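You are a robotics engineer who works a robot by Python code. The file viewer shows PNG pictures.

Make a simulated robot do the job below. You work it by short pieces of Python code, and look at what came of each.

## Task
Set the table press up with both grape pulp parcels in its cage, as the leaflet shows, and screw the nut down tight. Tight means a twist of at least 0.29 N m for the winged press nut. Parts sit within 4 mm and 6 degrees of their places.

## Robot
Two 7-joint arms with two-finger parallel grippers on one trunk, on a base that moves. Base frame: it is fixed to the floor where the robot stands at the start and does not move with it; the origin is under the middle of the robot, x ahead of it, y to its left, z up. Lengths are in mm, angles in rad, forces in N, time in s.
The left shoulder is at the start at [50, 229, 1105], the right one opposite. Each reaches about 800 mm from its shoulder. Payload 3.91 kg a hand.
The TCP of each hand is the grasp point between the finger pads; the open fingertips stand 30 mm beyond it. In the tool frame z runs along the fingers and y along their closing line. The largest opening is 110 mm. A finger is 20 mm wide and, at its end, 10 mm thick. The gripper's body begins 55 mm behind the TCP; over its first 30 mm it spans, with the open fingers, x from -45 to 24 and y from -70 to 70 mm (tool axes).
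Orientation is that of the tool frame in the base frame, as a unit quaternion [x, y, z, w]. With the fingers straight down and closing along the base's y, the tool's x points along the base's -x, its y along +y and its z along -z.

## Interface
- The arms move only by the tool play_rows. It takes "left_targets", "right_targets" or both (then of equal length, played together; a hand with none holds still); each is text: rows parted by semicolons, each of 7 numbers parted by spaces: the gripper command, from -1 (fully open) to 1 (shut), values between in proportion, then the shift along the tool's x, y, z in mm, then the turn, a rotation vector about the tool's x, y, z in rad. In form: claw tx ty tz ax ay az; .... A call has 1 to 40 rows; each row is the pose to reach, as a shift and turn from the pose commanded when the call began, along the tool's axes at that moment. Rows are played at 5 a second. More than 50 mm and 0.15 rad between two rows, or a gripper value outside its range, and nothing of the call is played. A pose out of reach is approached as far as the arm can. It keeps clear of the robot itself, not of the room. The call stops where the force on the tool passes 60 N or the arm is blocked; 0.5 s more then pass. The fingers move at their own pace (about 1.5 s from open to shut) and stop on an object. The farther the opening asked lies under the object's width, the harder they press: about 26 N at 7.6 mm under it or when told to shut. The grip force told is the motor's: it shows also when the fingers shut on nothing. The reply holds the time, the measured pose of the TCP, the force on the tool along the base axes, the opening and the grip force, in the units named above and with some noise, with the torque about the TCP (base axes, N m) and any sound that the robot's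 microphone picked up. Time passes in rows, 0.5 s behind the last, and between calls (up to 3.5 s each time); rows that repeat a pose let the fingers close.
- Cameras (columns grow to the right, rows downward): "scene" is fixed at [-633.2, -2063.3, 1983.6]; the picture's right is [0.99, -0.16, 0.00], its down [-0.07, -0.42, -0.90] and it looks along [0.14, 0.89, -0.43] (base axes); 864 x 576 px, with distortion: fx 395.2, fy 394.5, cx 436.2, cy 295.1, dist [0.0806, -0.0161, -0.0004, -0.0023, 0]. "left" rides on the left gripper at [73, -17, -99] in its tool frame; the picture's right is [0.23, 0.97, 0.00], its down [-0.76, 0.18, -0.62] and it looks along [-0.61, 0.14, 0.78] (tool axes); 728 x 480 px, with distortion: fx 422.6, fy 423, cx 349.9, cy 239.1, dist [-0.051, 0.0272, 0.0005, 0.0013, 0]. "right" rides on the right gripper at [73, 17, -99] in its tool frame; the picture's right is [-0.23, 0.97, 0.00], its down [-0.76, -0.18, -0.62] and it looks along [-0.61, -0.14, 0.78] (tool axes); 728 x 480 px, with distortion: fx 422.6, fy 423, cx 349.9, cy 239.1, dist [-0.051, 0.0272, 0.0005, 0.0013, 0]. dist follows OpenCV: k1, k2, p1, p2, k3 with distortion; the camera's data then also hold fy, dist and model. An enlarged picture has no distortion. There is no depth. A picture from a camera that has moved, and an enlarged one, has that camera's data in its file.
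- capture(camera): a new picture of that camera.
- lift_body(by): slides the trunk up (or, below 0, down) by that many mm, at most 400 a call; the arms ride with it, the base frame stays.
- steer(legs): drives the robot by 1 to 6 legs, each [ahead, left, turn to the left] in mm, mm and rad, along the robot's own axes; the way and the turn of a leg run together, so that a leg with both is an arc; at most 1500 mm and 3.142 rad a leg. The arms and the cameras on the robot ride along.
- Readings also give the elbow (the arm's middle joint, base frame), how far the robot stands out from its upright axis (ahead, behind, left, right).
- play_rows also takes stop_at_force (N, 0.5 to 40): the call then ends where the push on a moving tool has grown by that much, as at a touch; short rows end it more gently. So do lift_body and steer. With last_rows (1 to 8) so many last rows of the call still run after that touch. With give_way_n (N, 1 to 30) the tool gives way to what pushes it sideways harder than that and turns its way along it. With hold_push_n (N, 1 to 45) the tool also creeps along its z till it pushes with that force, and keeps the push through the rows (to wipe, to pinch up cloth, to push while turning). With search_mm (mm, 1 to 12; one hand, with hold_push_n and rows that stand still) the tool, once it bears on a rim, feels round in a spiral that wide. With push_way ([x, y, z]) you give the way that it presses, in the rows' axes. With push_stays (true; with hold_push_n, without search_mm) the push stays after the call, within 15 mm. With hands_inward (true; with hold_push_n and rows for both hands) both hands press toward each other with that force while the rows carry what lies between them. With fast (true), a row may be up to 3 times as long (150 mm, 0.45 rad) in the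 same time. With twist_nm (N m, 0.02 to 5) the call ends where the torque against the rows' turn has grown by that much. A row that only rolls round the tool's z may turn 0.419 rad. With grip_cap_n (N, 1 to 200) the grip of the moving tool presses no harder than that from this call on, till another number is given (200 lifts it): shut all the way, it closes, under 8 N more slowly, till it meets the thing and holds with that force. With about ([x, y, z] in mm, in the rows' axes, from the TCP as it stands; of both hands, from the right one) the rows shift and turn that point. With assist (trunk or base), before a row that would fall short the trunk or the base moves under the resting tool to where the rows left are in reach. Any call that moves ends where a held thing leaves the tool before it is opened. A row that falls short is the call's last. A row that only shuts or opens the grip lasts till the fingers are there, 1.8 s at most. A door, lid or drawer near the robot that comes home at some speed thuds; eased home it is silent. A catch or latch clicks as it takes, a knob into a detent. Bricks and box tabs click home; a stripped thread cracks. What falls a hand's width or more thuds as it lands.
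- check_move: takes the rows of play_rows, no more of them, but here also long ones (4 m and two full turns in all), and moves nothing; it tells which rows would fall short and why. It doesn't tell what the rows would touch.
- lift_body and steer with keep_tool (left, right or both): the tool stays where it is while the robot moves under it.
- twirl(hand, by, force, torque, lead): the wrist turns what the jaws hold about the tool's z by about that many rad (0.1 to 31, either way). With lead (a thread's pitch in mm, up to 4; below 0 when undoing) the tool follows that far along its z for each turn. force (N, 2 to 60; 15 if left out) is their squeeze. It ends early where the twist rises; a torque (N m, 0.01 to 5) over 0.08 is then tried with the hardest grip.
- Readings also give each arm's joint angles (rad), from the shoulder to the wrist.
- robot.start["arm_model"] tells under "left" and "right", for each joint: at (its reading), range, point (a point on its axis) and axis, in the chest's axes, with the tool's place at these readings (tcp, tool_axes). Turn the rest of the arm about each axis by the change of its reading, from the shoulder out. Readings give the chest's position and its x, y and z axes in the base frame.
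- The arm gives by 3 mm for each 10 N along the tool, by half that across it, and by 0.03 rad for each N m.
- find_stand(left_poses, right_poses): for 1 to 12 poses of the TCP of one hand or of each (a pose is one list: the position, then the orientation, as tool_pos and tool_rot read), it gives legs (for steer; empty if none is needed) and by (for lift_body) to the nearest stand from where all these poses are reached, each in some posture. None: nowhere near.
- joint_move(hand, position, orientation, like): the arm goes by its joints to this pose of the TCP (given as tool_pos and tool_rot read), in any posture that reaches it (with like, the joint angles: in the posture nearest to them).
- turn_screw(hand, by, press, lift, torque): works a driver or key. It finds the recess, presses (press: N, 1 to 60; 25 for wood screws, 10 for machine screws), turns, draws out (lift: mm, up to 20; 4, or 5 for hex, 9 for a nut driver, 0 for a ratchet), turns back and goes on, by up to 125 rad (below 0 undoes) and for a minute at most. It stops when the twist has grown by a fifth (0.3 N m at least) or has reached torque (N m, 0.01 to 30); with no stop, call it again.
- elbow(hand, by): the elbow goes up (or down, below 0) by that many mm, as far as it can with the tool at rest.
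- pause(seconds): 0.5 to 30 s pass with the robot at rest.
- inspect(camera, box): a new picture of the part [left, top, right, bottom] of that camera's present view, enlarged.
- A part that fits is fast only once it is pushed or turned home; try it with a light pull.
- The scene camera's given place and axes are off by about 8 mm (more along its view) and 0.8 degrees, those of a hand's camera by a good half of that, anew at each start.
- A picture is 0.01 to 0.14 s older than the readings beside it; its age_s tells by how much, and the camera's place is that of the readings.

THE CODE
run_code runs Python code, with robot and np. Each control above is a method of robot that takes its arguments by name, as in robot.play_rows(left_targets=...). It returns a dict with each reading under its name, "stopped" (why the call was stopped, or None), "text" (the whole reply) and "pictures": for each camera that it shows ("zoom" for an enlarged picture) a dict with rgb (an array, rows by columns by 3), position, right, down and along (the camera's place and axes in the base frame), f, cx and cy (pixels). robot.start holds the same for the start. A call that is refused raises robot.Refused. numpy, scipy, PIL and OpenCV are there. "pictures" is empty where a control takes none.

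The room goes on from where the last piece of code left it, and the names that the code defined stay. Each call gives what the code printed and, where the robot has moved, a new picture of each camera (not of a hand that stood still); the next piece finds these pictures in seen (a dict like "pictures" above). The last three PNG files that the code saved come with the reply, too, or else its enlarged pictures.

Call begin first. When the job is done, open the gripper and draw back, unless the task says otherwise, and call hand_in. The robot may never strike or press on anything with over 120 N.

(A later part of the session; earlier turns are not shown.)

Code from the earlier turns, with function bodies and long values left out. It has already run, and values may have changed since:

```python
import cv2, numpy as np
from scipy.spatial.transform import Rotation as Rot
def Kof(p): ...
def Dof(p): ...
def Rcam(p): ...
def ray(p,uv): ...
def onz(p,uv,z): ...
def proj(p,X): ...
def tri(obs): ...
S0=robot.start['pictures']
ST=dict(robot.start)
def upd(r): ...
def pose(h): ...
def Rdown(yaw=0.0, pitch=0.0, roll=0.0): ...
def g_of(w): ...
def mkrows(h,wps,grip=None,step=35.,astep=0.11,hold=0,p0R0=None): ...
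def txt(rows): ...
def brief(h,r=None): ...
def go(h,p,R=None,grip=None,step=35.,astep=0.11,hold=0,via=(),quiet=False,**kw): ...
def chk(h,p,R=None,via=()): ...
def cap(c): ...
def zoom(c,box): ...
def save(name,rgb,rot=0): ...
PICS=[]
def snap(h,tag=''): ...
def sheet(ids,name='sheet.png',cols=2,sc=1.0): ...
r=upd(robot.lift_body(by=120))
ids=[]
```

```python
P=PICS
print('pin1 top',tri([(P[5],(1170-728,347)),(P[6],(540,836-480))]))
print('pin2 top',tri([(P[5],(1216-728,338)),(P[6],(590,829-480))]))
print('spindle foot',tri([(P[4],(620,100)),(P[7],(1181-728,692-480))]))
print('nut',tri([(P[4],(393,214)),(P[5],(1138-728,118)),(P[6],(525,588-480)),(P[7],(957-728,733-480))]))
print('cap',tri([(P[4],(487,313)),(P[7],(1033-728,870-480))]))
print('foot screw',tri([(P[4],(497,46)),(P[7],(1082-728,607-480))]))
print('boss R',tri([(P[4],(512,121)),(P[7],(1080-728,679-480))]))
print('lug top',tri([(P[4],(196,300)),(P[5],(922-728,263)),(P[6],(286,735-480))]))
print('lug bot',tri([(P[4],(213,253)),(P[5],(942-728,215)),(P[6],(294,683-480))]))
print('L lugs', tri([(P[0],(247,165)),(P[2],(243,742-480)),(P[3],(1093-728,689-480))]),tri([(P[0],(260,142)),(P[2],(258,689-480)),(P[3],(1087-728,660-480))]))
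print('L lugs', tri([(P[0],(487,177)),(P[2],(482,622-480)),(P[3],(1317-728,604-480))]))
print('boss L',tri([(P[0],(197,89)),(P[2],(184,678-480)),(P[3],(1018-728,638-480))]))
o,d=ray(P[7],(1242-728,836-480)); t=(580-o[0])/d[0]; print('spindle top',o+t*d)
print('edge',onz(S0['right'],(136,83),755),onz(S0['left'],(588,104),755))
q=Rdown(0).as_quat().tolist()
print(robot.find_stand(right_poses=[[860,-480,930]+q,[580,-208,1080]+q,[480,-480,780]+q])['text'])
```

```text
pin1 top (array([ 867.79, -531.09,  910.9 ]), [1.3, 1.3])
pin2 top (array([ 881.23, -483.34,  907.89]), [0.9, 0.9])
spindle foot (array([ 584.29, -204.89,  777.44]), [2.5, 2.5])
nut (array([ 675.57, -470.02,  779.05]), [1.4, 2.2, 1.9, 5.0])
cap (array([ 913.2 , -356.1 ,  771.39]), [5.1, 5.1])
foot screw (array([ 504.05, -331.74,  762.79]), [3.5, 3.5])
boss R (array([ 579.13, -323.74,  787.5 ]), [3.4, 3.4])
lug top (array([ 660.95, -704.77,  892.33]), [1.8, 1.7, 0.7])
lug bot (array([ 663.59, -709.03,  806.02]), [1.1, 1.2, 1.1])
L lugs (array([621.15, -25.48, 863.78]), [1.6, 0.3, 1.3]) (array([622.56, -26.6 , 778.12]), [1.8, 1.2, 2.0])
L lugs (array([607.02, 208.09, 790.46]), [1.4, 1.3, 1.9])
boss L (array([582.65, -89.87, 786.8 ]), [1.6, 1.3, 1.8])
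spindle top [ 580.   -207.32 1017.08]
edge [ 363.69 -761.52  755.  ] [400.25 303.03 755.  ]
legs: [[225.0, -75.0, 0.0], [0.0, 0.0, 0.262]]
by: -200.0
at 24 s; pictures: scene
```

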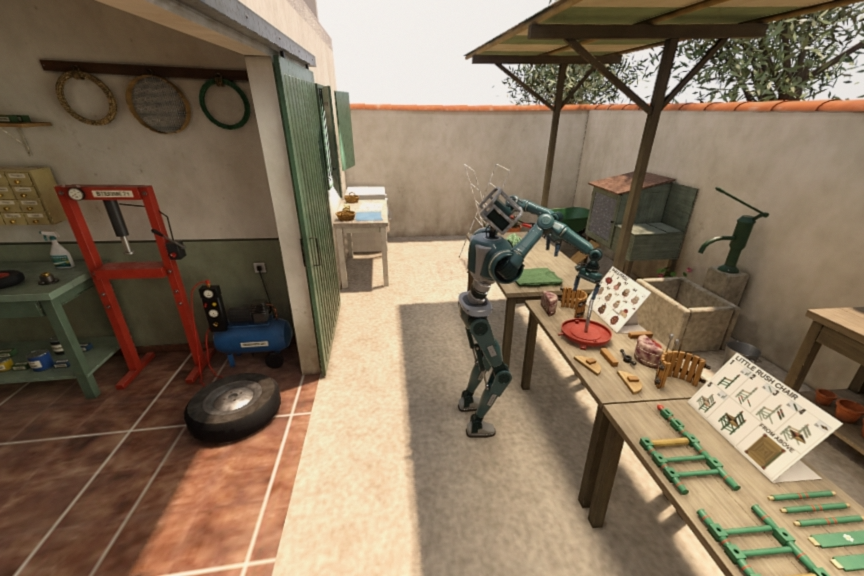

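```python
from scipy.optimize import least_squares
AM=robot.start['arm_model']
def fk_chest(h,q,full=False):
    m=AM[h]; T=np.eye(4); pts=[]
    for i in range(7):
        a=np.array(m['axis'][i]); a=a/np.linalg.norm(a); p=np.array(m['point'][i])
        pts.append(T[:3,:3]@p+T[:3,3])
        Rr=Rot.from_rotvec(a*(q[i]-m['at'][i])).as_matrix()
        Ti=np.eye(4); Ti[:3,:3]=Rr; Ti[:3,3]=p-Rr@p; T=T@Ti
    A=np.array(m['tool_axes']).T
    pos=T[:3,:3]@np.array(m['tcp'])+T[:3,3]; Rm=T[:3,:3]@A
    return (pos,Rm,pts) if full else (pos,Rm)
def chest():
    return np.array(ST['chest position'],float), np.array(ST['chest axes'],float).T
def fk(h,q,ch=None):
    c,A=chest() if ch is None else ch
    p,Rm,pts=fk_chest(h,q,True); return A@p+c, Rot.from_matrix(A@Rm), [A@x+c for x in pts]
def mkchest(x,y,z,hd=0): return np.array([x,y,z],float), Rot.from_euler('z',hd,degrees=True).as_matrix()
def ik(h,p,R,ch=None,q0=None,margin=0.05,w=0.5):
    c,A=chest() if ch is None else ch
    pc=A.T@(np.array(p,float)-c); Rc=A.T@R.as_matrix()
    rg=np.array(AM[h]['range']); lo,hi=rg[:,0]+margin,rg[:,1]-margin
    q0=np.array(ST[h+'_joint angles']) if q0 is None else np.array(q0)
    q0=np.clip(q0,lo+1e-3,hi-1e-3)
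    def f(q):
        pp,Rm=fk_chest(h,q); return np.r_[pp-pc,300*Rot.from_matrix(Rm@Rc.T).as_rotvec(),w*(q-q0)]
    s=least_squares(f,q0,bounds=(lo,hi),max_nfev=60); e=f(s.x)
    return s.x,np.linalg.norm(e[:6])
for h in('left','right'):
    p,R,pts=fk(h,ST[h+'_joint angles']); print(h,p,pose(h)[0],(R.inv()*pose(h)[1]).magnitude(),ST[h+'_joint angles'],pts[3],ST[h+'_elbow'],np.linalg.norm(pts[3]-pts[1]),np.linalg.norm(pts[5]-pts[3]))
print(ST['stands out'],ST['trunk travel left (down, up)'])
a=zoom('scene',[430,280,620,450])
```

```text
left [ 448.82   99.99 1199.76] [ 447.6   99.8 1201. ] 0.0014068396773119895 [2.377, 0.398, -2.133, 1.621, -0.841, 1.4, -2.192] [ 261.3   333.07 1426.4 ] [260.2, 334.0, 1428.0] 310.7052229087388 300.5688031558815
right [ 447.55 -331.21 1117.85] [ 446.6 -331.  1117.8] 0.0013825287721900403 [2.37, -0.332, 2.459, 1.644, 0.599, 1.196, 2.101] [ 269.54 -140.34 1424.9 ] [267.3, -141.9, 1427.0] 310.6714160740551 300.6975143054132
[531.0, 295.0, 404.0, 401.0] [-443.0, 60.0]
at 24 s; pictures: 050_zoom.png
```

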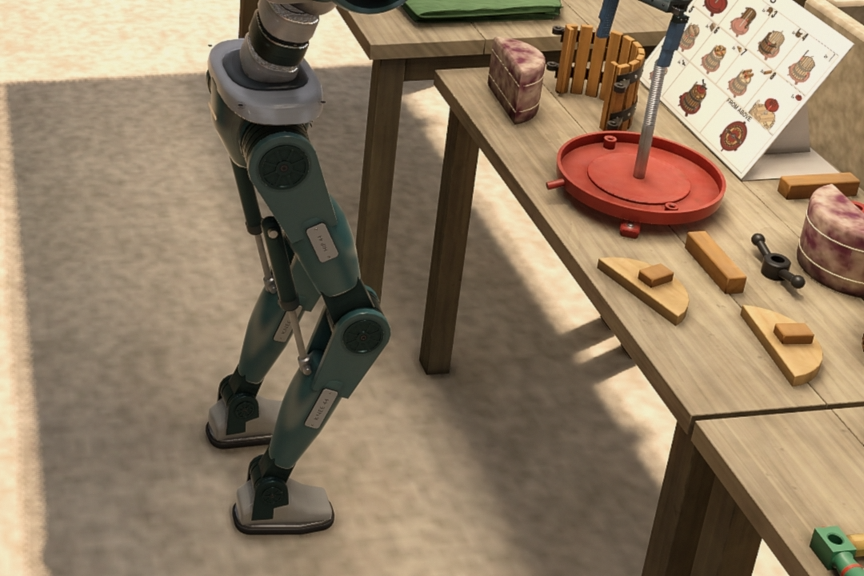

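```python
go('right',[400,-400,1160],Rdown(0,0))
def drive(a,l,t=0,**kw):
    t0=ST['t']; r=upd(robot.steer(legs=[[a,l,t]],**kw)); print('dt %.2f'%(ST['t']-t0),ST['robot x, y, heading'],ST['chest position'],ST['stands out'],r['stopped']); return r
r=drive(0,-220); print(r['text'])
r=drive(-40,0)
r=drive(40,0)
r=drive(40,0)
```

```text
right pos [ 400.6 -399.5 1160.6] z [0.002, 0.002, -1.0] yaw 0.2 F [-0.2, -0.4, -0.4] T [-0.01, 0.0, -0.01] w 110.0 gf 0.1 stop: None
    right joints allow a turn about the tool's z of: [0.873, -5.411]
dt 2.40 [-0.6, -222.3, -0.001] [1.6, -225.4, 1223.0] [494.0, 295.0, 404.0, 471.0] None
t: 28.0
left_tool_pos: [448.0, -123.2, 1201.6]
left_tool_rot: [-0.003, 1.0, -0.002, 0.002]
left_ft_force: [-0.7, 0.6, 0.1]
left_torque: [-0.04, 0.0, -0.01]
left_grip_width: 110.1
left_finger_force: 0.0
left_joint angles: [2.379, 0.398, -2.131, 1.621, -0.841, 1.4, -2.192]
left_elbow: [260.8, 109.8, 1428.0]
right_tool_pos: [403.6, -623.1, 1158.8]
right_tool_rot: [-0.005, 1.0, 0.0, 0.0]
right_ft_force: [0.1, -1.0, -0.6]
right_torque: [-0.01, 0.01, 0.01]
right_grip_width: 110.0
right_finger_force: 0.0
right_joint angles: [2.513, -0.232, 2.295, 1.798, 0.67, 1.136, 2.138]
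right_elbow: [239.2, -395.8, 1462.9]
trunk travel left (down, up): [-443.0, 60.0]
robot x, y, heading: [-0.6, -222.3, -0.001]
stands out: [494.0, 295.0, 404.0, 471.0]
chest position: [1.6, -225.4, 1223.0]
chest axes: [[1.0, 0.0033, 0.0], [-0.0033, 1.0, 0.0008], [0.0, -0.0008, 1.0]]
dt 1.20 [-39.1, -225.4, 0.003] [-41.9, -224.4, 1222.5] [493.0, 295.0, 405.0, 470.0] None
dt 1.40 [1.3, -220.5, 0.004] [-0.6, -224.2, 1223.9] [494.0, 295.0, 405.0, 470.0] None
dt 1.50 [39.9, -225.2, -0.001] [38.6, -223.0, 1222.4] [494.0, 295.0, 405.0, 470.0] None
at 32 s; pictures: scene, right, left
```

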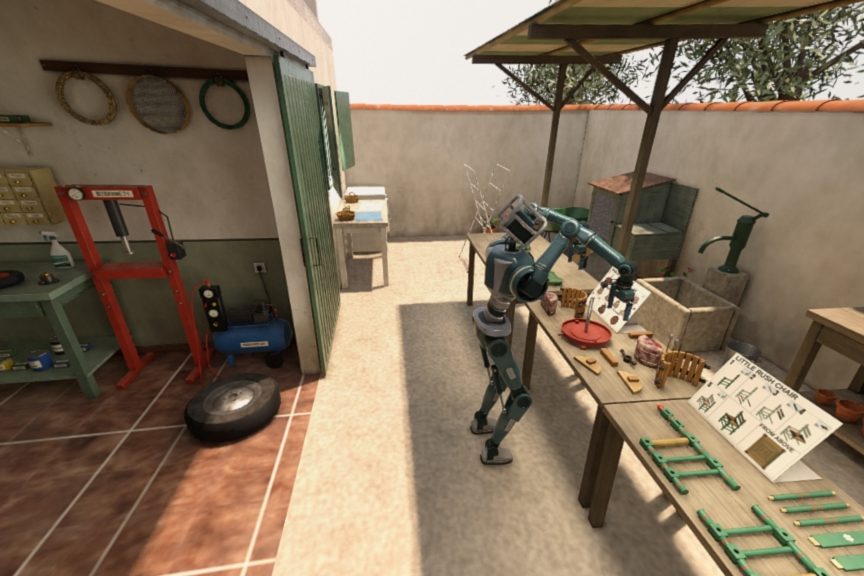

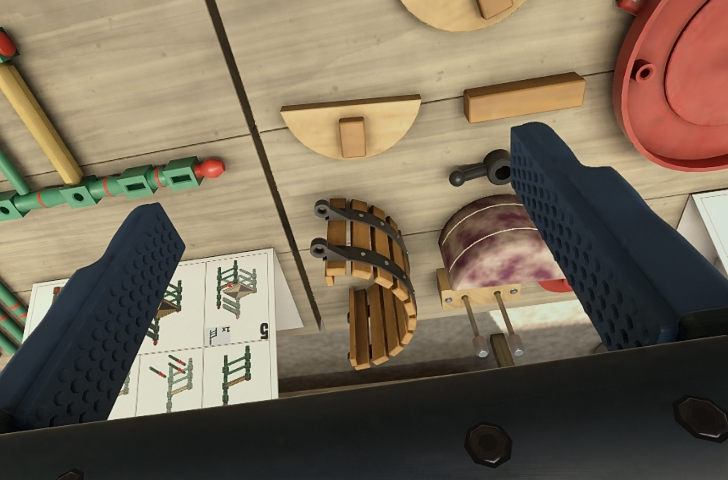

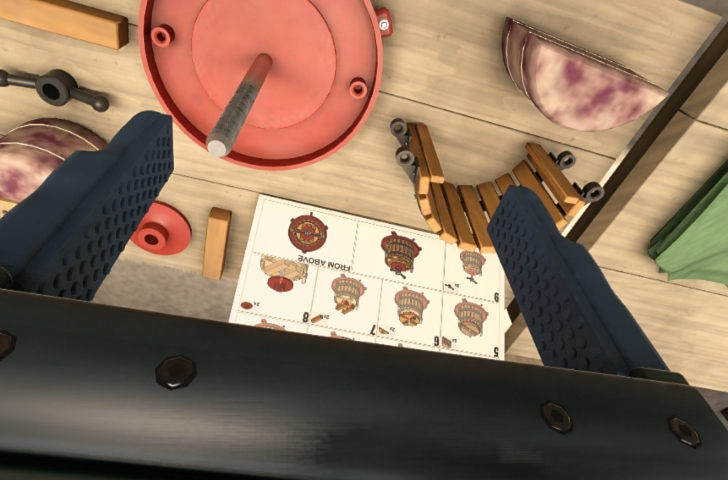

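```python
for i in range(4):
    t0=ST['t']; r=drive(30,0)
    if r['stopped'] or (i>0 and ST['t']-t0>1.75): break
print(r['text'][-300:])
```

```text
dt 1.40 [69.3, -224.8, 0.001] [66.7, -224.0, 1223.6] [494.0, 295.0, 405.0, 470.0] None
dt 1.40 [95.9, -223.8, 0.006] [97.1, -224.0, 1223.6] [494.0, 295.0, 405.0, 470.0] None
dt 1.30 [128.4, -223.0, -0.001] [127.8, -223.2, 1223.9] [494.0, 295.0, 405.0, 470.0] None
dt 1.40 [157.8, -224.6, 0.004] [157.5, -223.1, 1223.5] [494.0, 295.0, 405.0, 470.0] None
7, 1.136, 2.14]
right_elbow: [401.7, -394.9, 1463.6]
trunk travel left (down, up): [-443.0, 60.0]
robot x, y, heading: [157.8, -224.6, 0.004]
stands out: [494.0, 295.0, 405.0, 470.0]
chest position: [157.5, -223.1, 1223.5]
chest axes: [[1.0, 0.0014, 0.0005], [-0.0014, 1.0, 0.0], [-0.0005, 0.0, 1.0]]
at 38 s; pictures: scene, right, left
```

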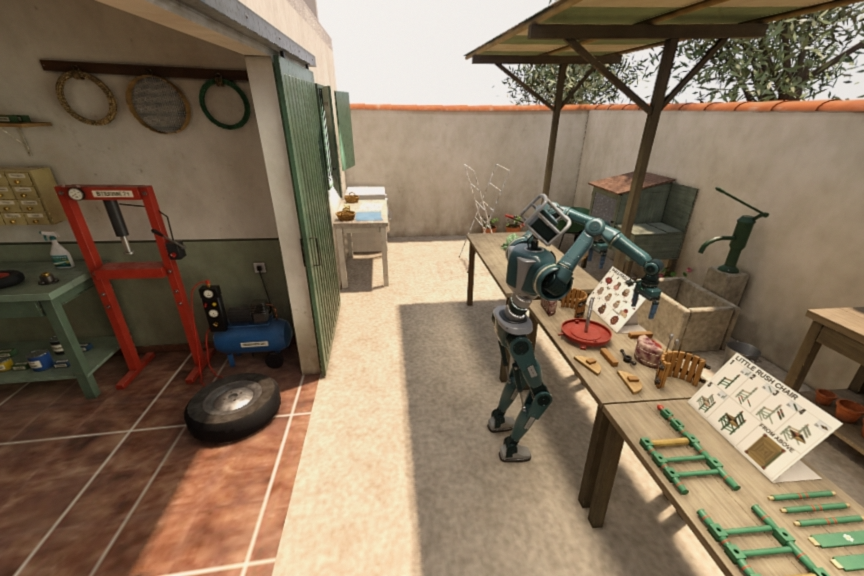

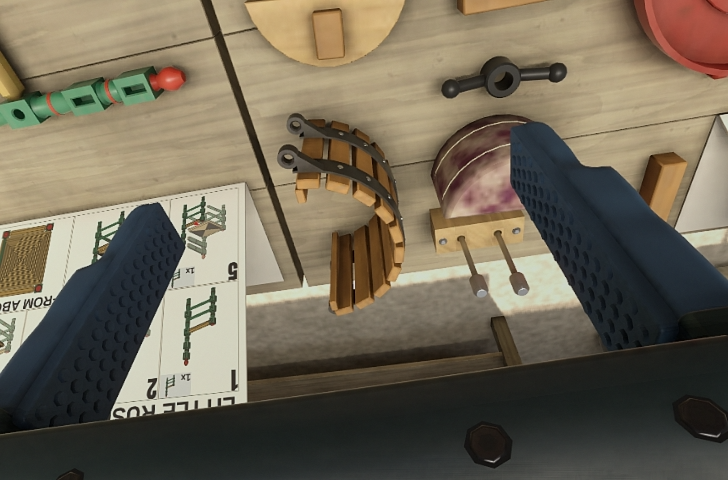

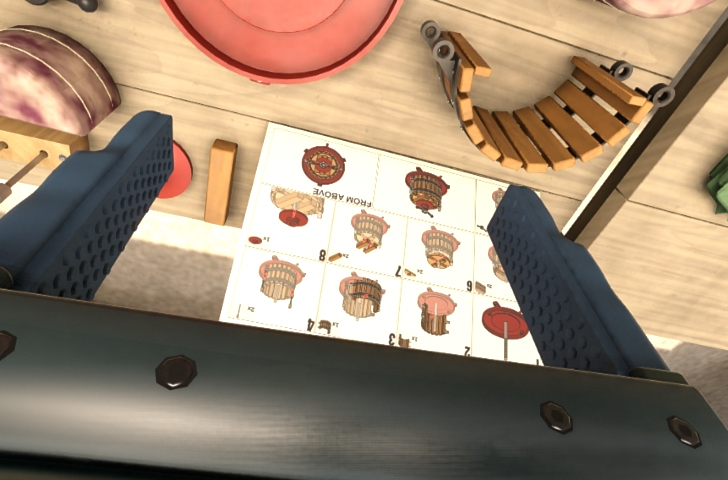

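```python
go('right',[480,-620,1150],Rdown(0,0))
ids=[]
for p,R in [([560,-80,1100],Rdown(0,0)),([660,-20,1090],Rdown(-20,-20)),([560,-160,1110],Rdown(40,-10)),([640,-170,1100],Rdown(85,0)),([700,-120,1110],Rdown(130,0)),([700,0,1100],Rdown(180,0)),([660,100,1090],Rdown(225,0)),([600,120,1090],Rdown(265,5))]:
    go('left',p,R,hold=3); ids.append(snap('left'))
sheet(ids[:4],'s1.png'); sheet(ids[4:],'s2.png')
```

```text
right pos [ 480.7 -618.2 1147.8] z [0.004, 0.0, -1.0] yaw 0.1 F [-0.1, 0.1, 0.2] T [-0.01, 0.0, 0.01] w 110.0 gf 0.0 stop: None
    right joints allow a turn about the tool's z of: [0.524, -5.411]
left pos [ 560.9  -77.3 1100.3] z [0.002, -0.006, -1.0] yaw 0.5 F [0.3, -0.2, 0.0] T [0.0, 0.0, -0.01] w 110.1 gf 0.1 stop: None
    left joints allow a turn about the tool's z of: [1.047, -5.236]
left pos [ 659.5  -22.7 1090.1] z [-0.322, 0.124, -0.939] yaw -20.5 F [0.2, -0.1, -0.2] T [0.0, -0.02, -0.03] w 110.1 gf 0.1 stop: None
    left joints allow a turn about the tool's z of: [0.175, -5.934]
left pos [ 560.6 -160.3 1109.3] z [-0.13, -0.115, -0.985] yaw 40.3 F [-0.5, -0.2, -1.0] T [0.0, 0.0, -0.02] w 110.1 gf 0.0 stop: None
    left joints allow a turn about the tool's z of: [1.745, -4.712]
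left pos [ 640.8 -169.6 1098.8] z [-0.006, 0.0, -1.0] yaw 84.9 F [-0.4, -0.1, 0.8] T [-0.03, -0.03, 0.02] w 110.1 gf 0.0 stop: None
    left joints allow a turn about the tool's z of: [2.443, -3.84]
left pos [ 697.2 -119.5 1112. ] z [0.001, 0.006, -1.0] yaw 130.0 F [0.2, 1.0, 0.2] T [0.01, 0.0, 0.01] w 110.1 gf 0.1 stop: None
    left joints allow a turn about the tool's z of: [2.967, -3.316]
left pos [ 702.7   -0.4 1098.8] z [0.002, -0.008, -1.0] yaw 180.0 F [-0.2, 0.1, -0.2] T [-0.02, 0.02, -0.01] w 110.1 gf 0.0 stop: None
    left joints allow a turn about the tool's z of: [3.665, -2.443]
left pos [ 659.7   98.5 1090.6] z [-0.002, 0.004, -1.0] yaw -135.0 F [0.4, 0.0, 0.0] T [-0.01, 0.0, 0.02] w 110.1 gf 0.1 stop: None
    left joints allow a turn about the tool's z of: [4.363, -1.745]
left pos [ 602.   122.  1089.7] z [-0.008, -0.086, -0.996] yaw -95.3 F [-0.1, 0.5, 0.2] T [0.03, -0.01, -0.04] w 110.1 gf 0.1 stop: None
    left joints allow a turn about the tool's z of: [5.061, -1.047]
at 56 s; pictures: scene, right, left, s1.png, s2.png
```

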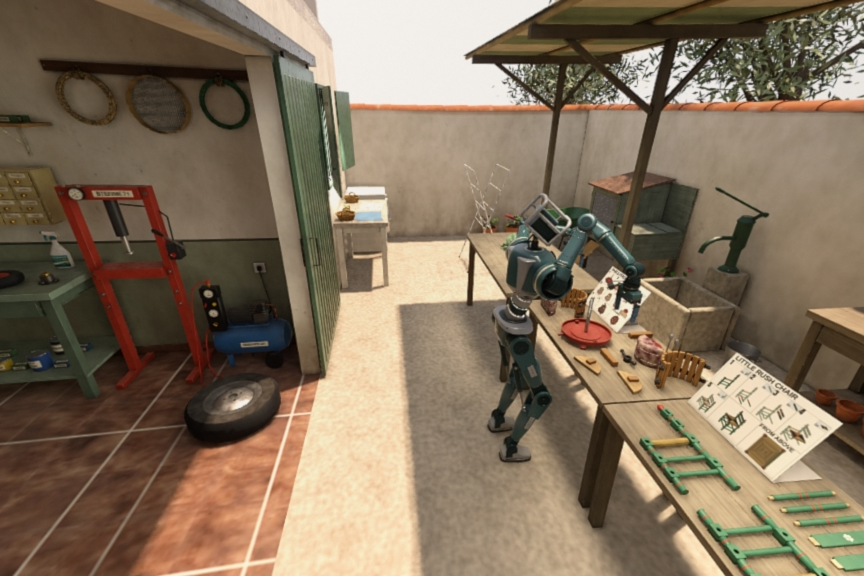

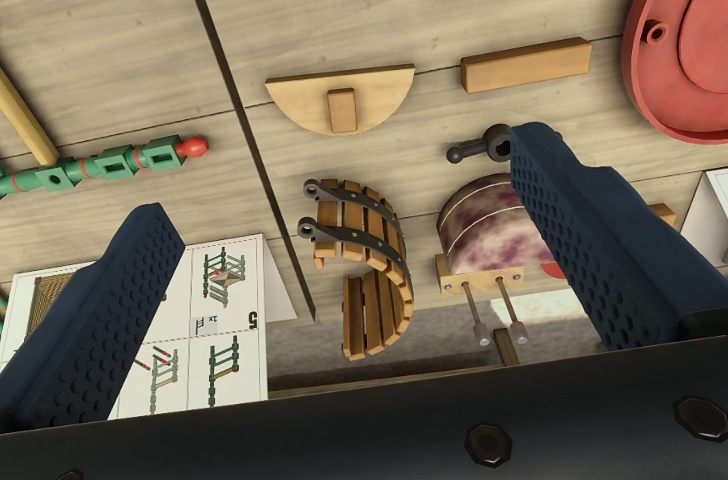

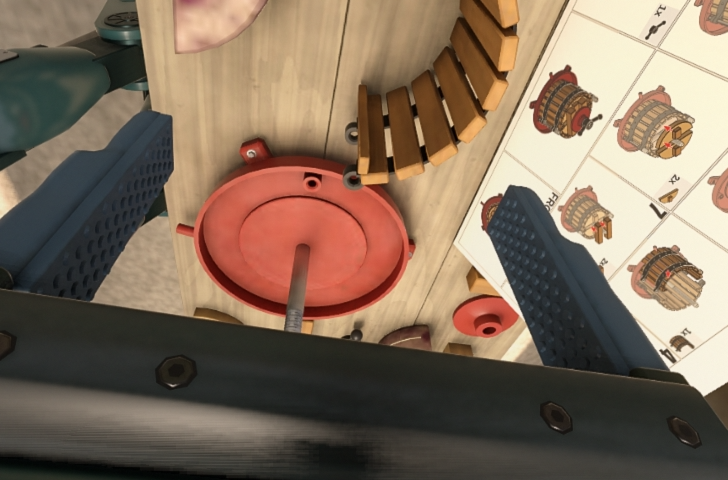

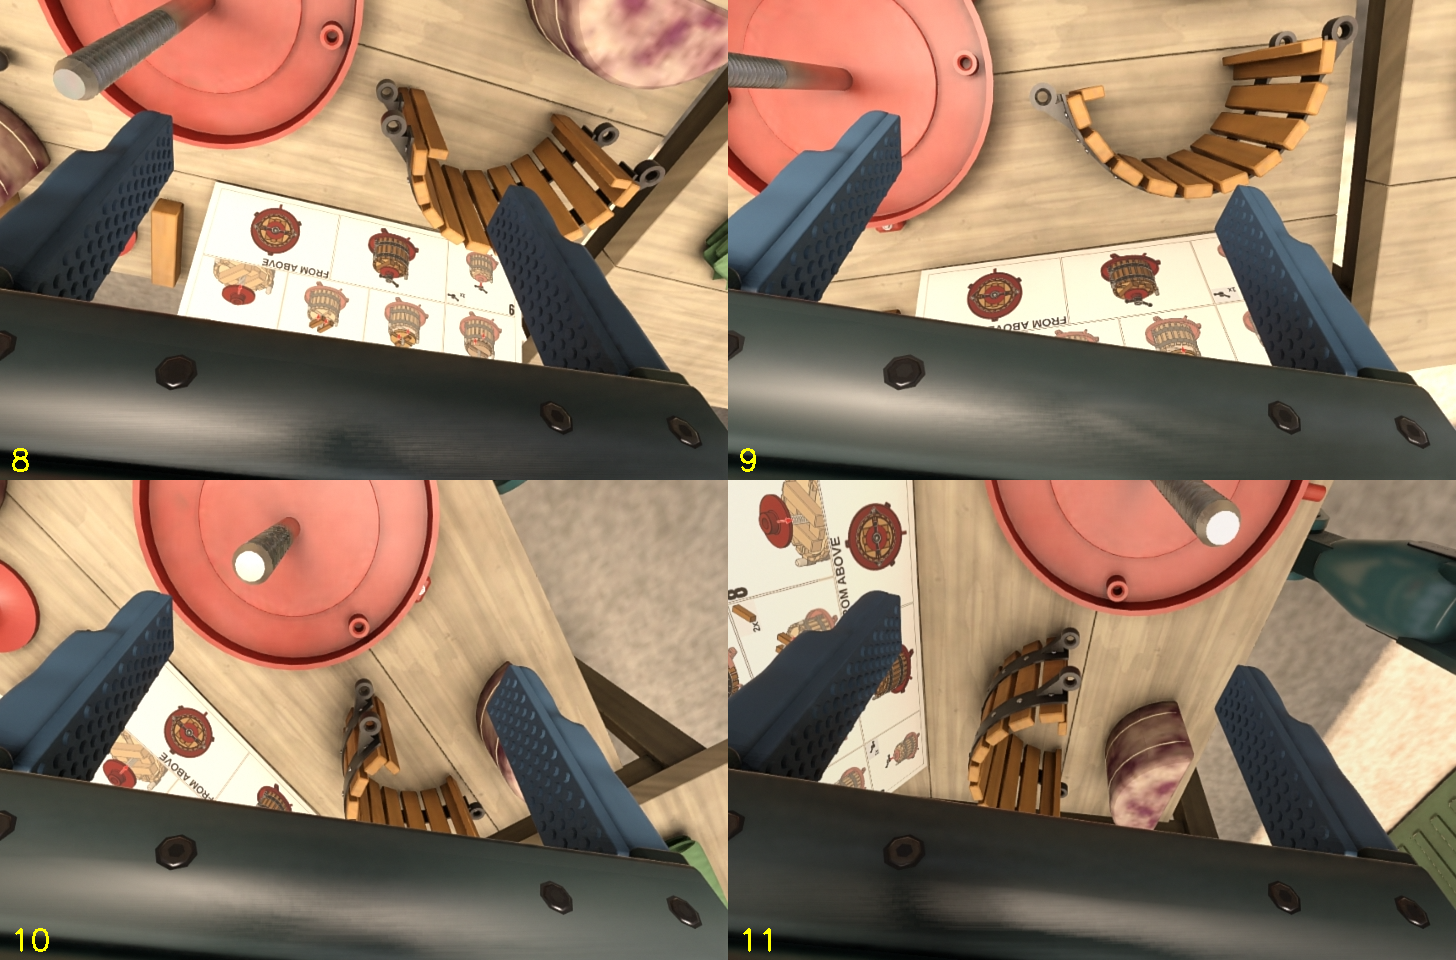

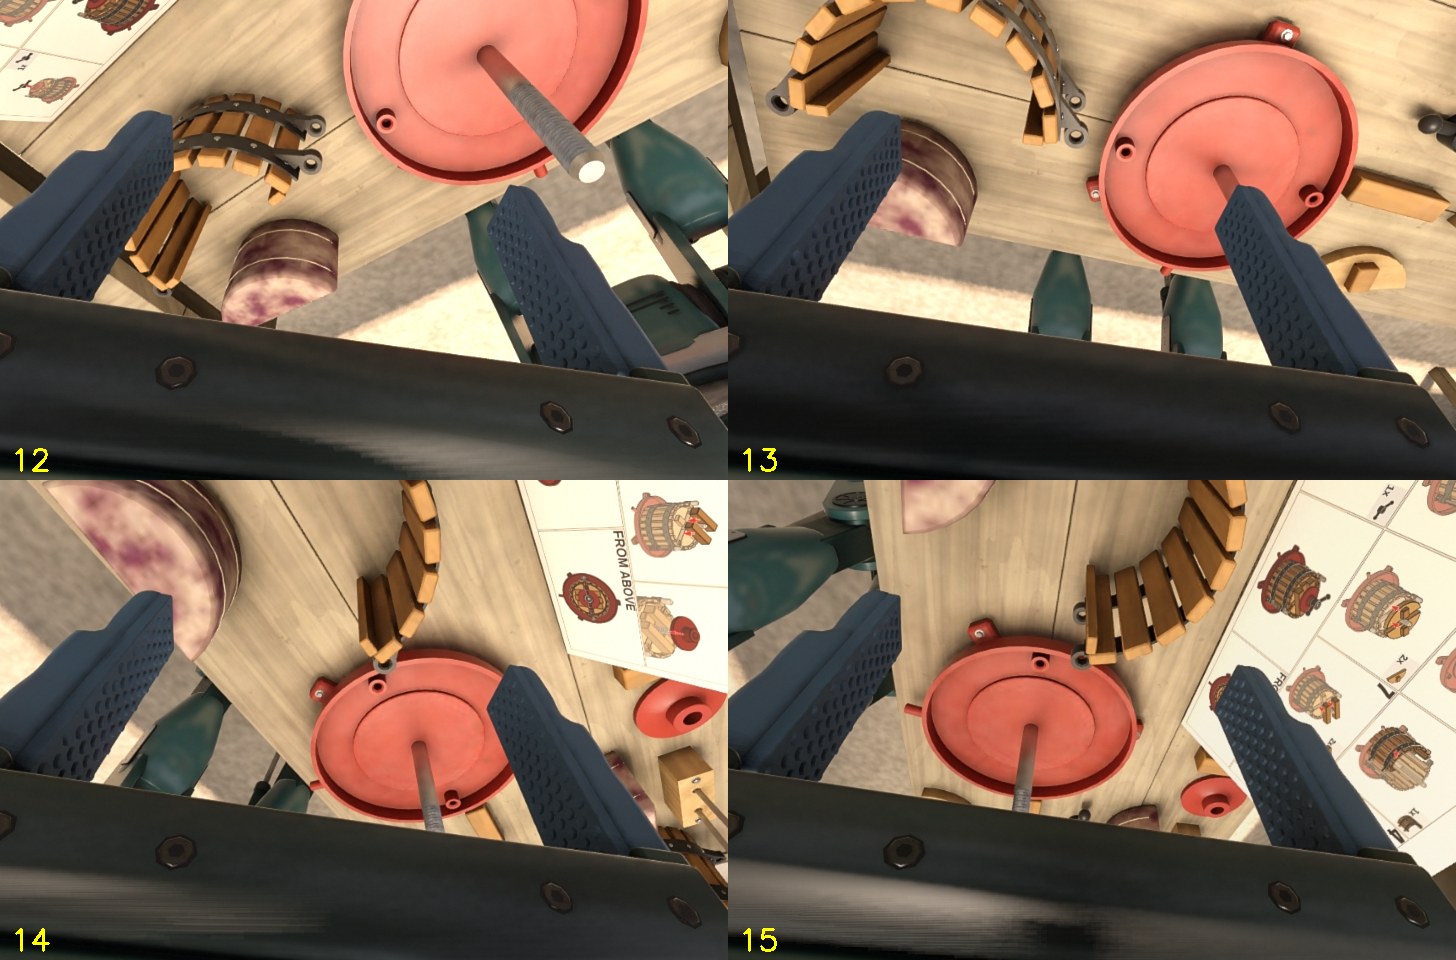

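```python
go('left',[520,150,1130],Rdown(180,0))
go('left',[480,150,1130],Rdown(90,0))
ids=[]
for p,R in [([560,-420,1100],Rdown(0,0)),([660,-330,1100],Rdown(-25,-15)),([620,-560,1080],Rdown(30,-5)),([640,-520,1090],Rdown(85,0)),([730,-500,1090],Rdown(130,0)),([740,-400,1100],Rdown(180,0)),([720,-280,1100],Rdown(225,0)),([620,-240,1110],Rdown(270,0))]:
    go('right',p,R,hold=3); ids.append(snap('right'))
sheet(ids[:4],'s1.png'); sheet(ids[4:],'s2.png')
for p in PICS:
    t,q=p['tool']; R=Rot.from_quat(q)
    print(p['hand'],R.inv().apply(p['position']-t),np.round(R.inv().apply(p['along']),4).tolist(),np.round(R.inv().apply(p['right']),4).tolist())
```

```text
left pos [ 516.8  149.5 1130.5] z [0.002, -0.006, -1.0] yaw 180.0 F [-0.3, 0.5, -0.1] T [-0.01, -0.01, 0.01] w 110.1 gf 0.1 stop: None
    left joints allow a turn about the tool's z of: [3.491, -2.269]
left pos [ 481.1  150.9 1128.3] z [-0.001, 0.007, -1.0] yaw 90.1 F [0.6, 0.1, 0.1] T [-0.02, 0.0, -0.02] w 110.1 gf 0.1 stop: None
    left joints allow a turn about the tool's z of: [2.094, -3.84]
right pos [ 499.7 -570.3 1138. ] z [0.002, -0.004, -1.0] yaw -0.1 F [-1.0, 0.1, 0.0] T [0.03, -0.02, -0.01] w 110.0 gf 0.1 stop: None
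    right hand out of reach, approached as far as the arm can: row 2 (row 2: the arm would meet the robot's body; short by 11.0 mm and 0.0 rad) | right joints allow a turn about the tool's z of: [0.0, 0.0]
right pos [ 501.2 -565.9 1139.2] z [-0.008, 0.0, -1.0] yaw -0.1 F [0.2, 0.1, 0.1] T [-0.01, 0.02, 0.01] w 110.0 gf 0.1 stop: None
    right hand out of reach, approached as far as the arm can: row 1 (row 1: the arm would meet the robot's body; short by 27.0 mm and 0.052 rad) | right joints allow a turn about the tool's z of: [0.0, 0.0]
right pos [ 620.1 -562.9 1081.1] z [-0.076, -0.041, -0.996] yaw 29.8 F [-0.3, -0.5, 0.1] T [-0.02, -0.03, 0.02] w 110.0 gf 0.1 stop: None
    right joints allow a turn about the tool's z of: [0.698, -4.887]
right pos [ 641.5 -520.1 1090.2] z [0.0, 0.0, -1.0] yaw 84.9 F [0.2, -0.5, 0.6] T [0.01, -0.01, 0.02] w 110.0 gf 0.0 stop: None
    right joints allow a turn about the tool's z of: [0.0, -3.84]
right pos [ 729.4 -502.2 1090.6] z [-0.001, -0.002, -1.0] yaw 130.1 F [-0.4, 0.5, 0.5] T [-0.01, 0.01, 0.0] w 110.0 gf 0.0 stop: None
    right joints allow a turn about the tool's z of: [2.618, -3.316]
right pos [ 735.9 -440.3 1094.1] z [0.001, -0.004, -1.0] yaw 160.0 F [-0.7, 0.1, 0.3] T [-0.03, 0.0, -0.01] w 110.0 gf 0.0 stop: None
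    right hand out of reach, approached as far as the arm can: row 5 (row 5: the arm would meet the robot's body; short by 3.0 mm and 0.035 rad) | right joints allow a turn about the tool's z of: [0.0, -2.967]
right pos [ 735.8 -440.5 1094. ] z [0.001, -0.004, -1.0] yaw 159.9 F [-0.8, 0.7, 0.0] T [0.0, 0.02, 0.0] w 110.0 gf 0.1 stop: None
    right hand out of reach, approached as far as the arm can: row 1 (row 1: the arm would meet the robot's body; short by 14.0 mm and 0.105 rad) | right joints allow a turn about the tool's z of: [0.0, -2.967]
right pos [ 735.8 -440.7 1094.1] z [0.003, -0.005, -1.0] yaw 159.7 F [0.3, -0.2, 1.4] T [0.02, 0.0, -0.01] w 110.0 gf 0.0 stop: None
    right hand out of reach, approached as far as the arm can: row 1 (row 1: the arm would meet the robot's body; short by 13.0 mm and 0.105 rad) | right joints allow a turn about the tool's z of: [0.0, -2.967]
left [ 73.1  -16.7  -99.59] [-0.6086, 0.1381, 0.7815] [0.2259, 0.9741, 0.0038]
left [ 74.41 -17.21 -98.34] [-0.6063, 0.1411, 0.7826] [0.2284, 0.9736, 0.0014]
left [ 74.21 -17.44 -98.35] [-0.608, 0.1416, 0.7812] [0.227, 0.9739, 0.0001]
left [  72.9   -15.41 -100.62] [-0.6069, 0.1412, 0.7821] [0.2293, 0.9734, 0.0021]
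right [ 73.33  17.35 -98.2 ] [-0.6059, -0.1412, 0.783] [-0.2252, 0.9743, 0.0014]
right [ 73.73  16.33 -98.49] [-0.6079, -0.1395, 0.7817] [-0.2262, 0.9741, -0.002]
right [ 74.13  16.82 -97.36] [-0.6062, -0.1417, 0.7825] [-0.2289, 0.9734, -0.0012]
right [ 71.87  17.79 -99.73] [-0.6075, -0.1422, 0.7814] [-0.2266, 0.9739, 0.0011]
left [ 74.94 -17.09 -98.95] [-0.6079, 0.1416, 0.7814] [0.2268, 0.974, 0.0]
left [ 73.78 -16.65 -97.4 ] [-0.6058, 0.1405, 0.7831] [0.2281, 0.9736, 0.0019]
left [ 72.79 -16.51 -98.9 ] [-0.6074, 0.1409, 0.7819] [0.2259, 0.9742, -0.0001]
left [ 72.92 -17.3  -98.48] [-0.6086, 0.1433, 0.7805] [0.2288, 0.9734, -0.0003]
left [ 74.25 -15.8  -99.65] [-0.6088, 0.1426, 0.7804] [0.2264, 0.974, -0.0014]
left [ 73.9  -17.2  -99.39] [-0.6063, 0.1404, 0.7827] [0.2281, 0.9736, 0.0019]
left [  73.49  -17.24 -101.02] [-0.6056, 0.1399, 0.7834] [0.2247, 0.9744, -0.0003]
left [ 73.87 -18.15 -98.34] [-0.6066, 0.1437, 0.7819] [0.2293, 0.9733, -0.0009]
right [ 73.04  19.06 -99.22] [-0.6066, -0.1398, 0.7826] [-0.2279, 0.9737, -0.0027]
right [ 72.22  18.06 -97.13] [-0.6063, -0.1424, 0.7825] [-0.2276, 0.9738, 0.001]
right [  70.9    15.56 -100.43] [-0.6073, -0.1414, 0.7818] [-0.228, 0.9737, -0.0009]
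right [ 72.01  18.26 -97.5 ] [-0.6096, -0.1406, 0.7802] [-0.2264, 0.974, -0.0013]
right [ 72.42  15.34 -98.21] [-0.605, -0.1455, 0.7827] [-0.2291, 0.9734, 0.0039]
right [ 73.04  16.92 -98.45] [-0.6061, -0.1416, 0.7827] [-0.2267, 0.9739, 0.0005]
right [ 73.05  17.   -98.55] [-0.6062, -0.142, 0.7825] [-0.2263, 0.9741, 0.0014]
right [ 74.6   16.31 -98.8 ] [-0.6086, -0.1423, 0.7806] [-0.2262, 0.974, 0.0011]
at 72 s; pictures: scene, right, left, s1.png, s2.png
```

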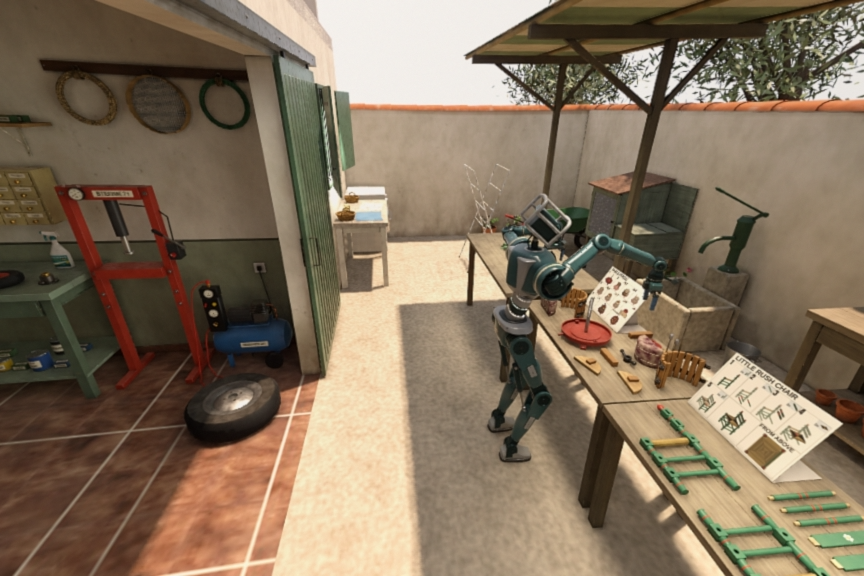

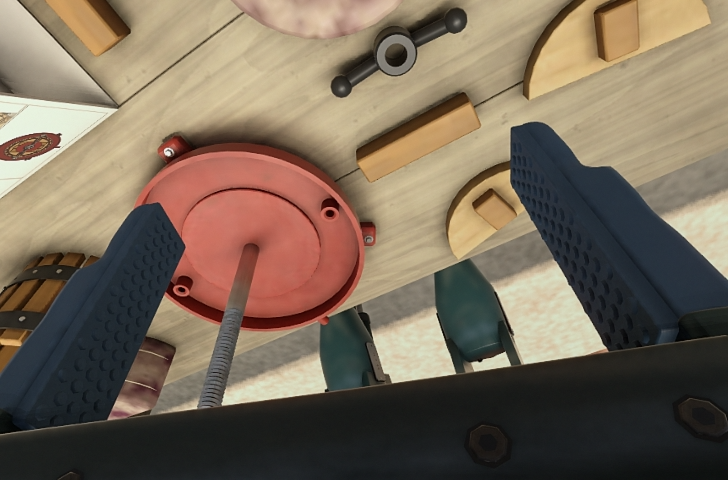

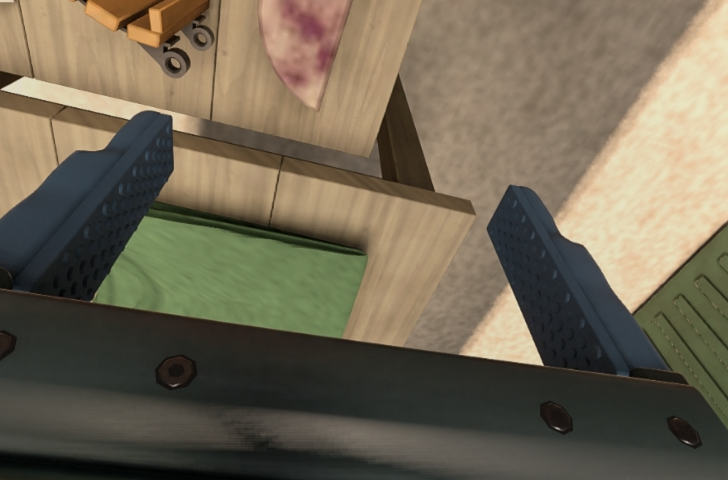

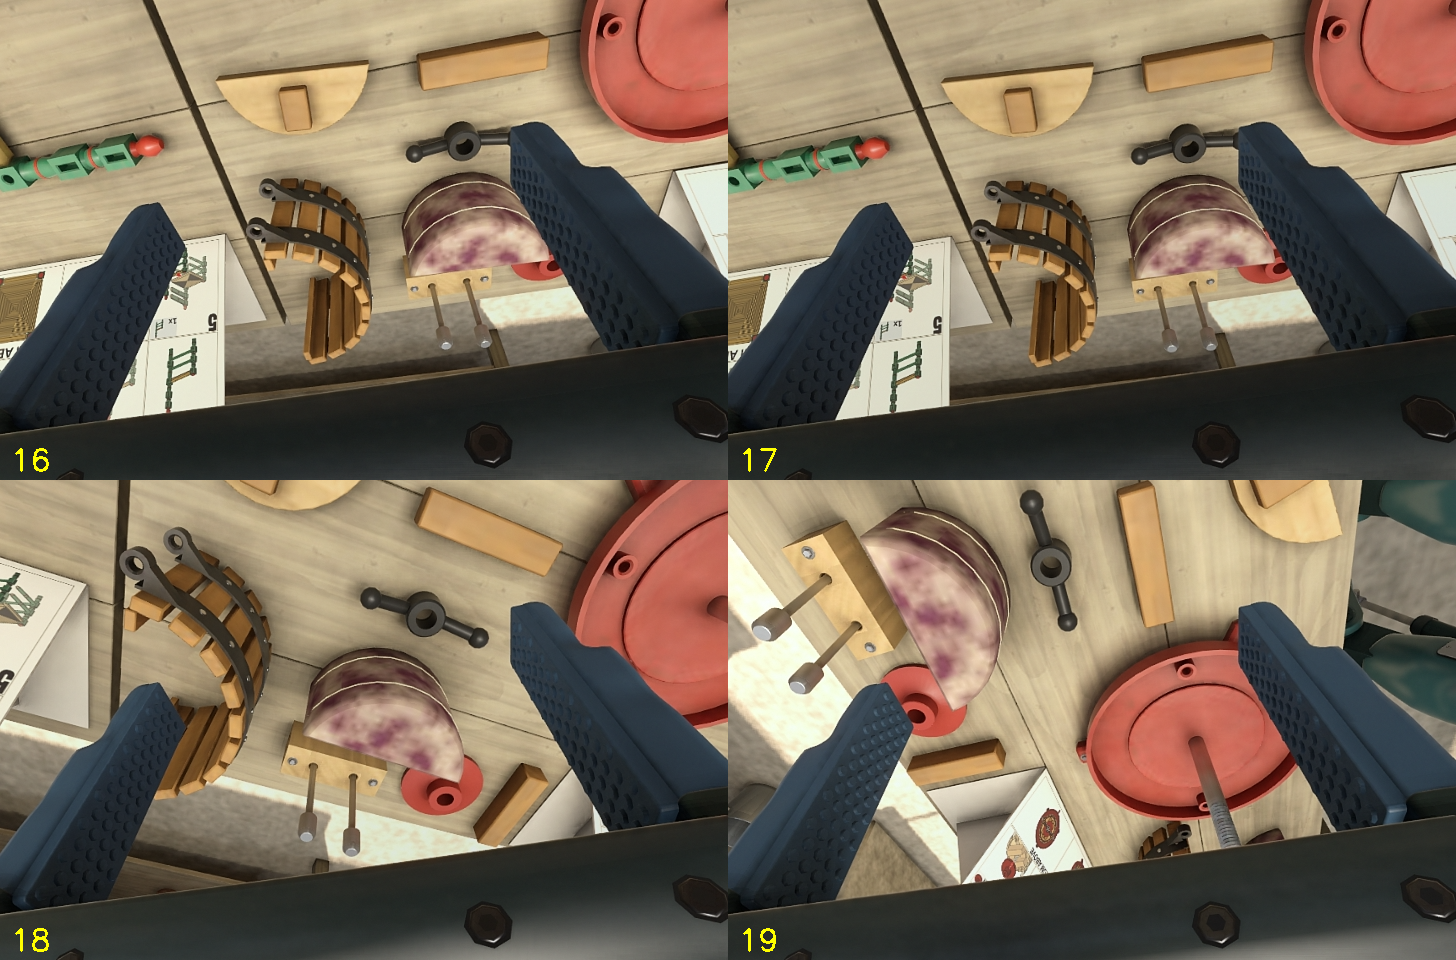

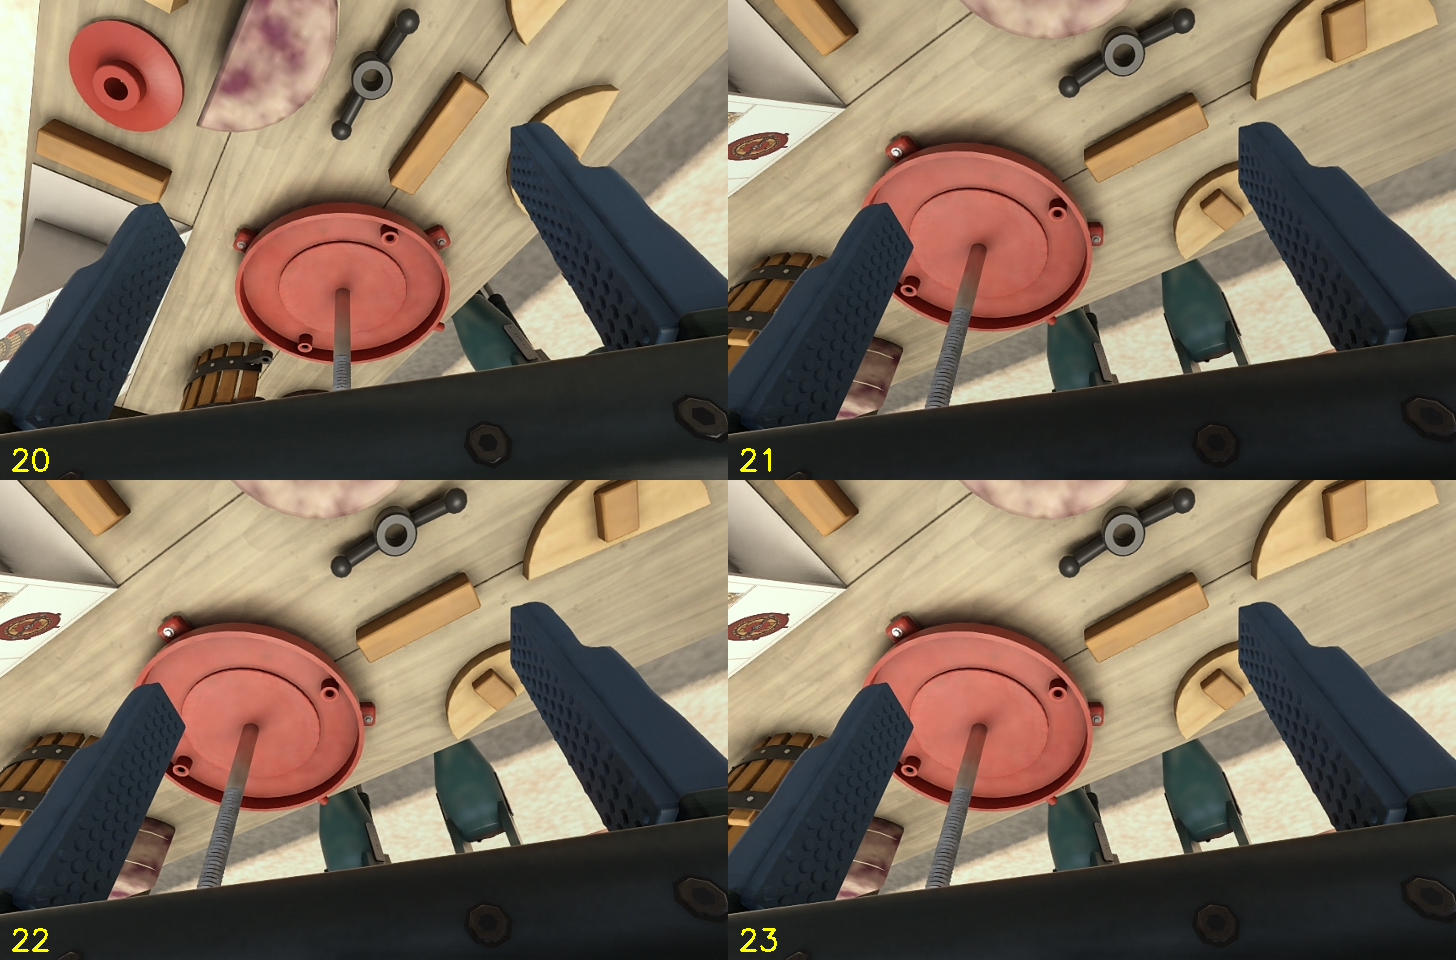

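```python
print(ST['right_joint angles'],ST['right_elbow'],ST['left_joint angles'],ST['left_elbow'])
r=upd(robot.elbow(hand='right',by=-90)); brief('right',r); print(ST['right_joint angles'],ST['right_elbow'])
ids=[]
for p,R in [([720,-330,1100],Rdown(190,0)),([660,-220,1110],Rdown(235,0)),([600,-200,1110],Rdown(275,0))]:
    go('right',p,R,hold=3); ids.append(snap('right')); print(ST['right_joint angles'],ST['right_elbow'])
sheet(ids,'s1.png')
```

```text
[2.161, -0.368, 2.562, 1.178, 0.723, 1.218, -0.009] [461.6, -349.4, 1372.6] [2.183, 1.511, -1.857, 2.161, -1.36, 1.826, -0.899] [243.3, 309.6, 1243.4]
right pos [ 735.8 -440.7 1094.1] z [0.003, -0.005, -1.0] yaw 159.7 F [-0.2, 0.7, 0.2] T [0.0, 0.02, -0.01] w 110.0 gf 0.1 stop: None
    right hand out of reach, approached as far as the arm can: row 1
[2.161, -0.368, 2.562, 1.178, 0.723, 1.218, -0.007] [461.6, -349.4, 1372.6]
right pos [ 735.8 -440.8 1094. ] z [0.003, -0.005, -1.0] yaw 159.7 F [0.5, 0.7, 0.0] T [-0.02, 0.02, -0.01] w 110.0 gf 0.1 stop: None
    right hand out of reach, approached as far as the arm can: row 1 (row 1: the arm would meet the robot's body; short by 22.0 mm and 0.105 rad) | right joints allow a turn about the tool's z of: [0.0, -2.967]
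[2.161, -0.368, 2.562, 1.178, 0.723, 1.218, -0.007] [461.6, -349.4, 1372.6]
right pos [ 735.8 -440.7 1094. ] z [0.003, -0.005, -1.0] yaw 159.7 F [0.1, 0.0, -0.2] T [0.01, 0.0, 0.02] w 110.0 gf 0.2 stop: None
    right hand out of reach, approached as far as the arm can: row 1 (row 1: the arm would meet the robot's body; short by 20.0 mm and 0.105 rad) | right joints allow a turn about the tool's z of: [0.0, -2.967]
[2.161, -0.368, 2.562, 1.178, 0.723, 1.218, -0.007] [461.6, -349.4, 1372.6]
right pos [ 735.8 -440.7 1094. ] z [0.003, -0.005, -1.0] yaw 159.7 F [0.5, -0.1, -0.3] T [0.01, 0.01, -0.01] w 110.0 gf 0.2 stop: None
    right hand out of reach, approached as far as the arm can: row 1 (row 1: the arm would meet the robot's body; short by 15.0 mm and 0.105 rad) | right joints allow a turn about the tool's z of: [0.0, -2.967]
[2.161, -0.368, 2.562, 1.178, 0.723, 1.218, -0.007] [461.6, -349.4, 1372.6]
at 74 s; pictures: scene, s1.png
```

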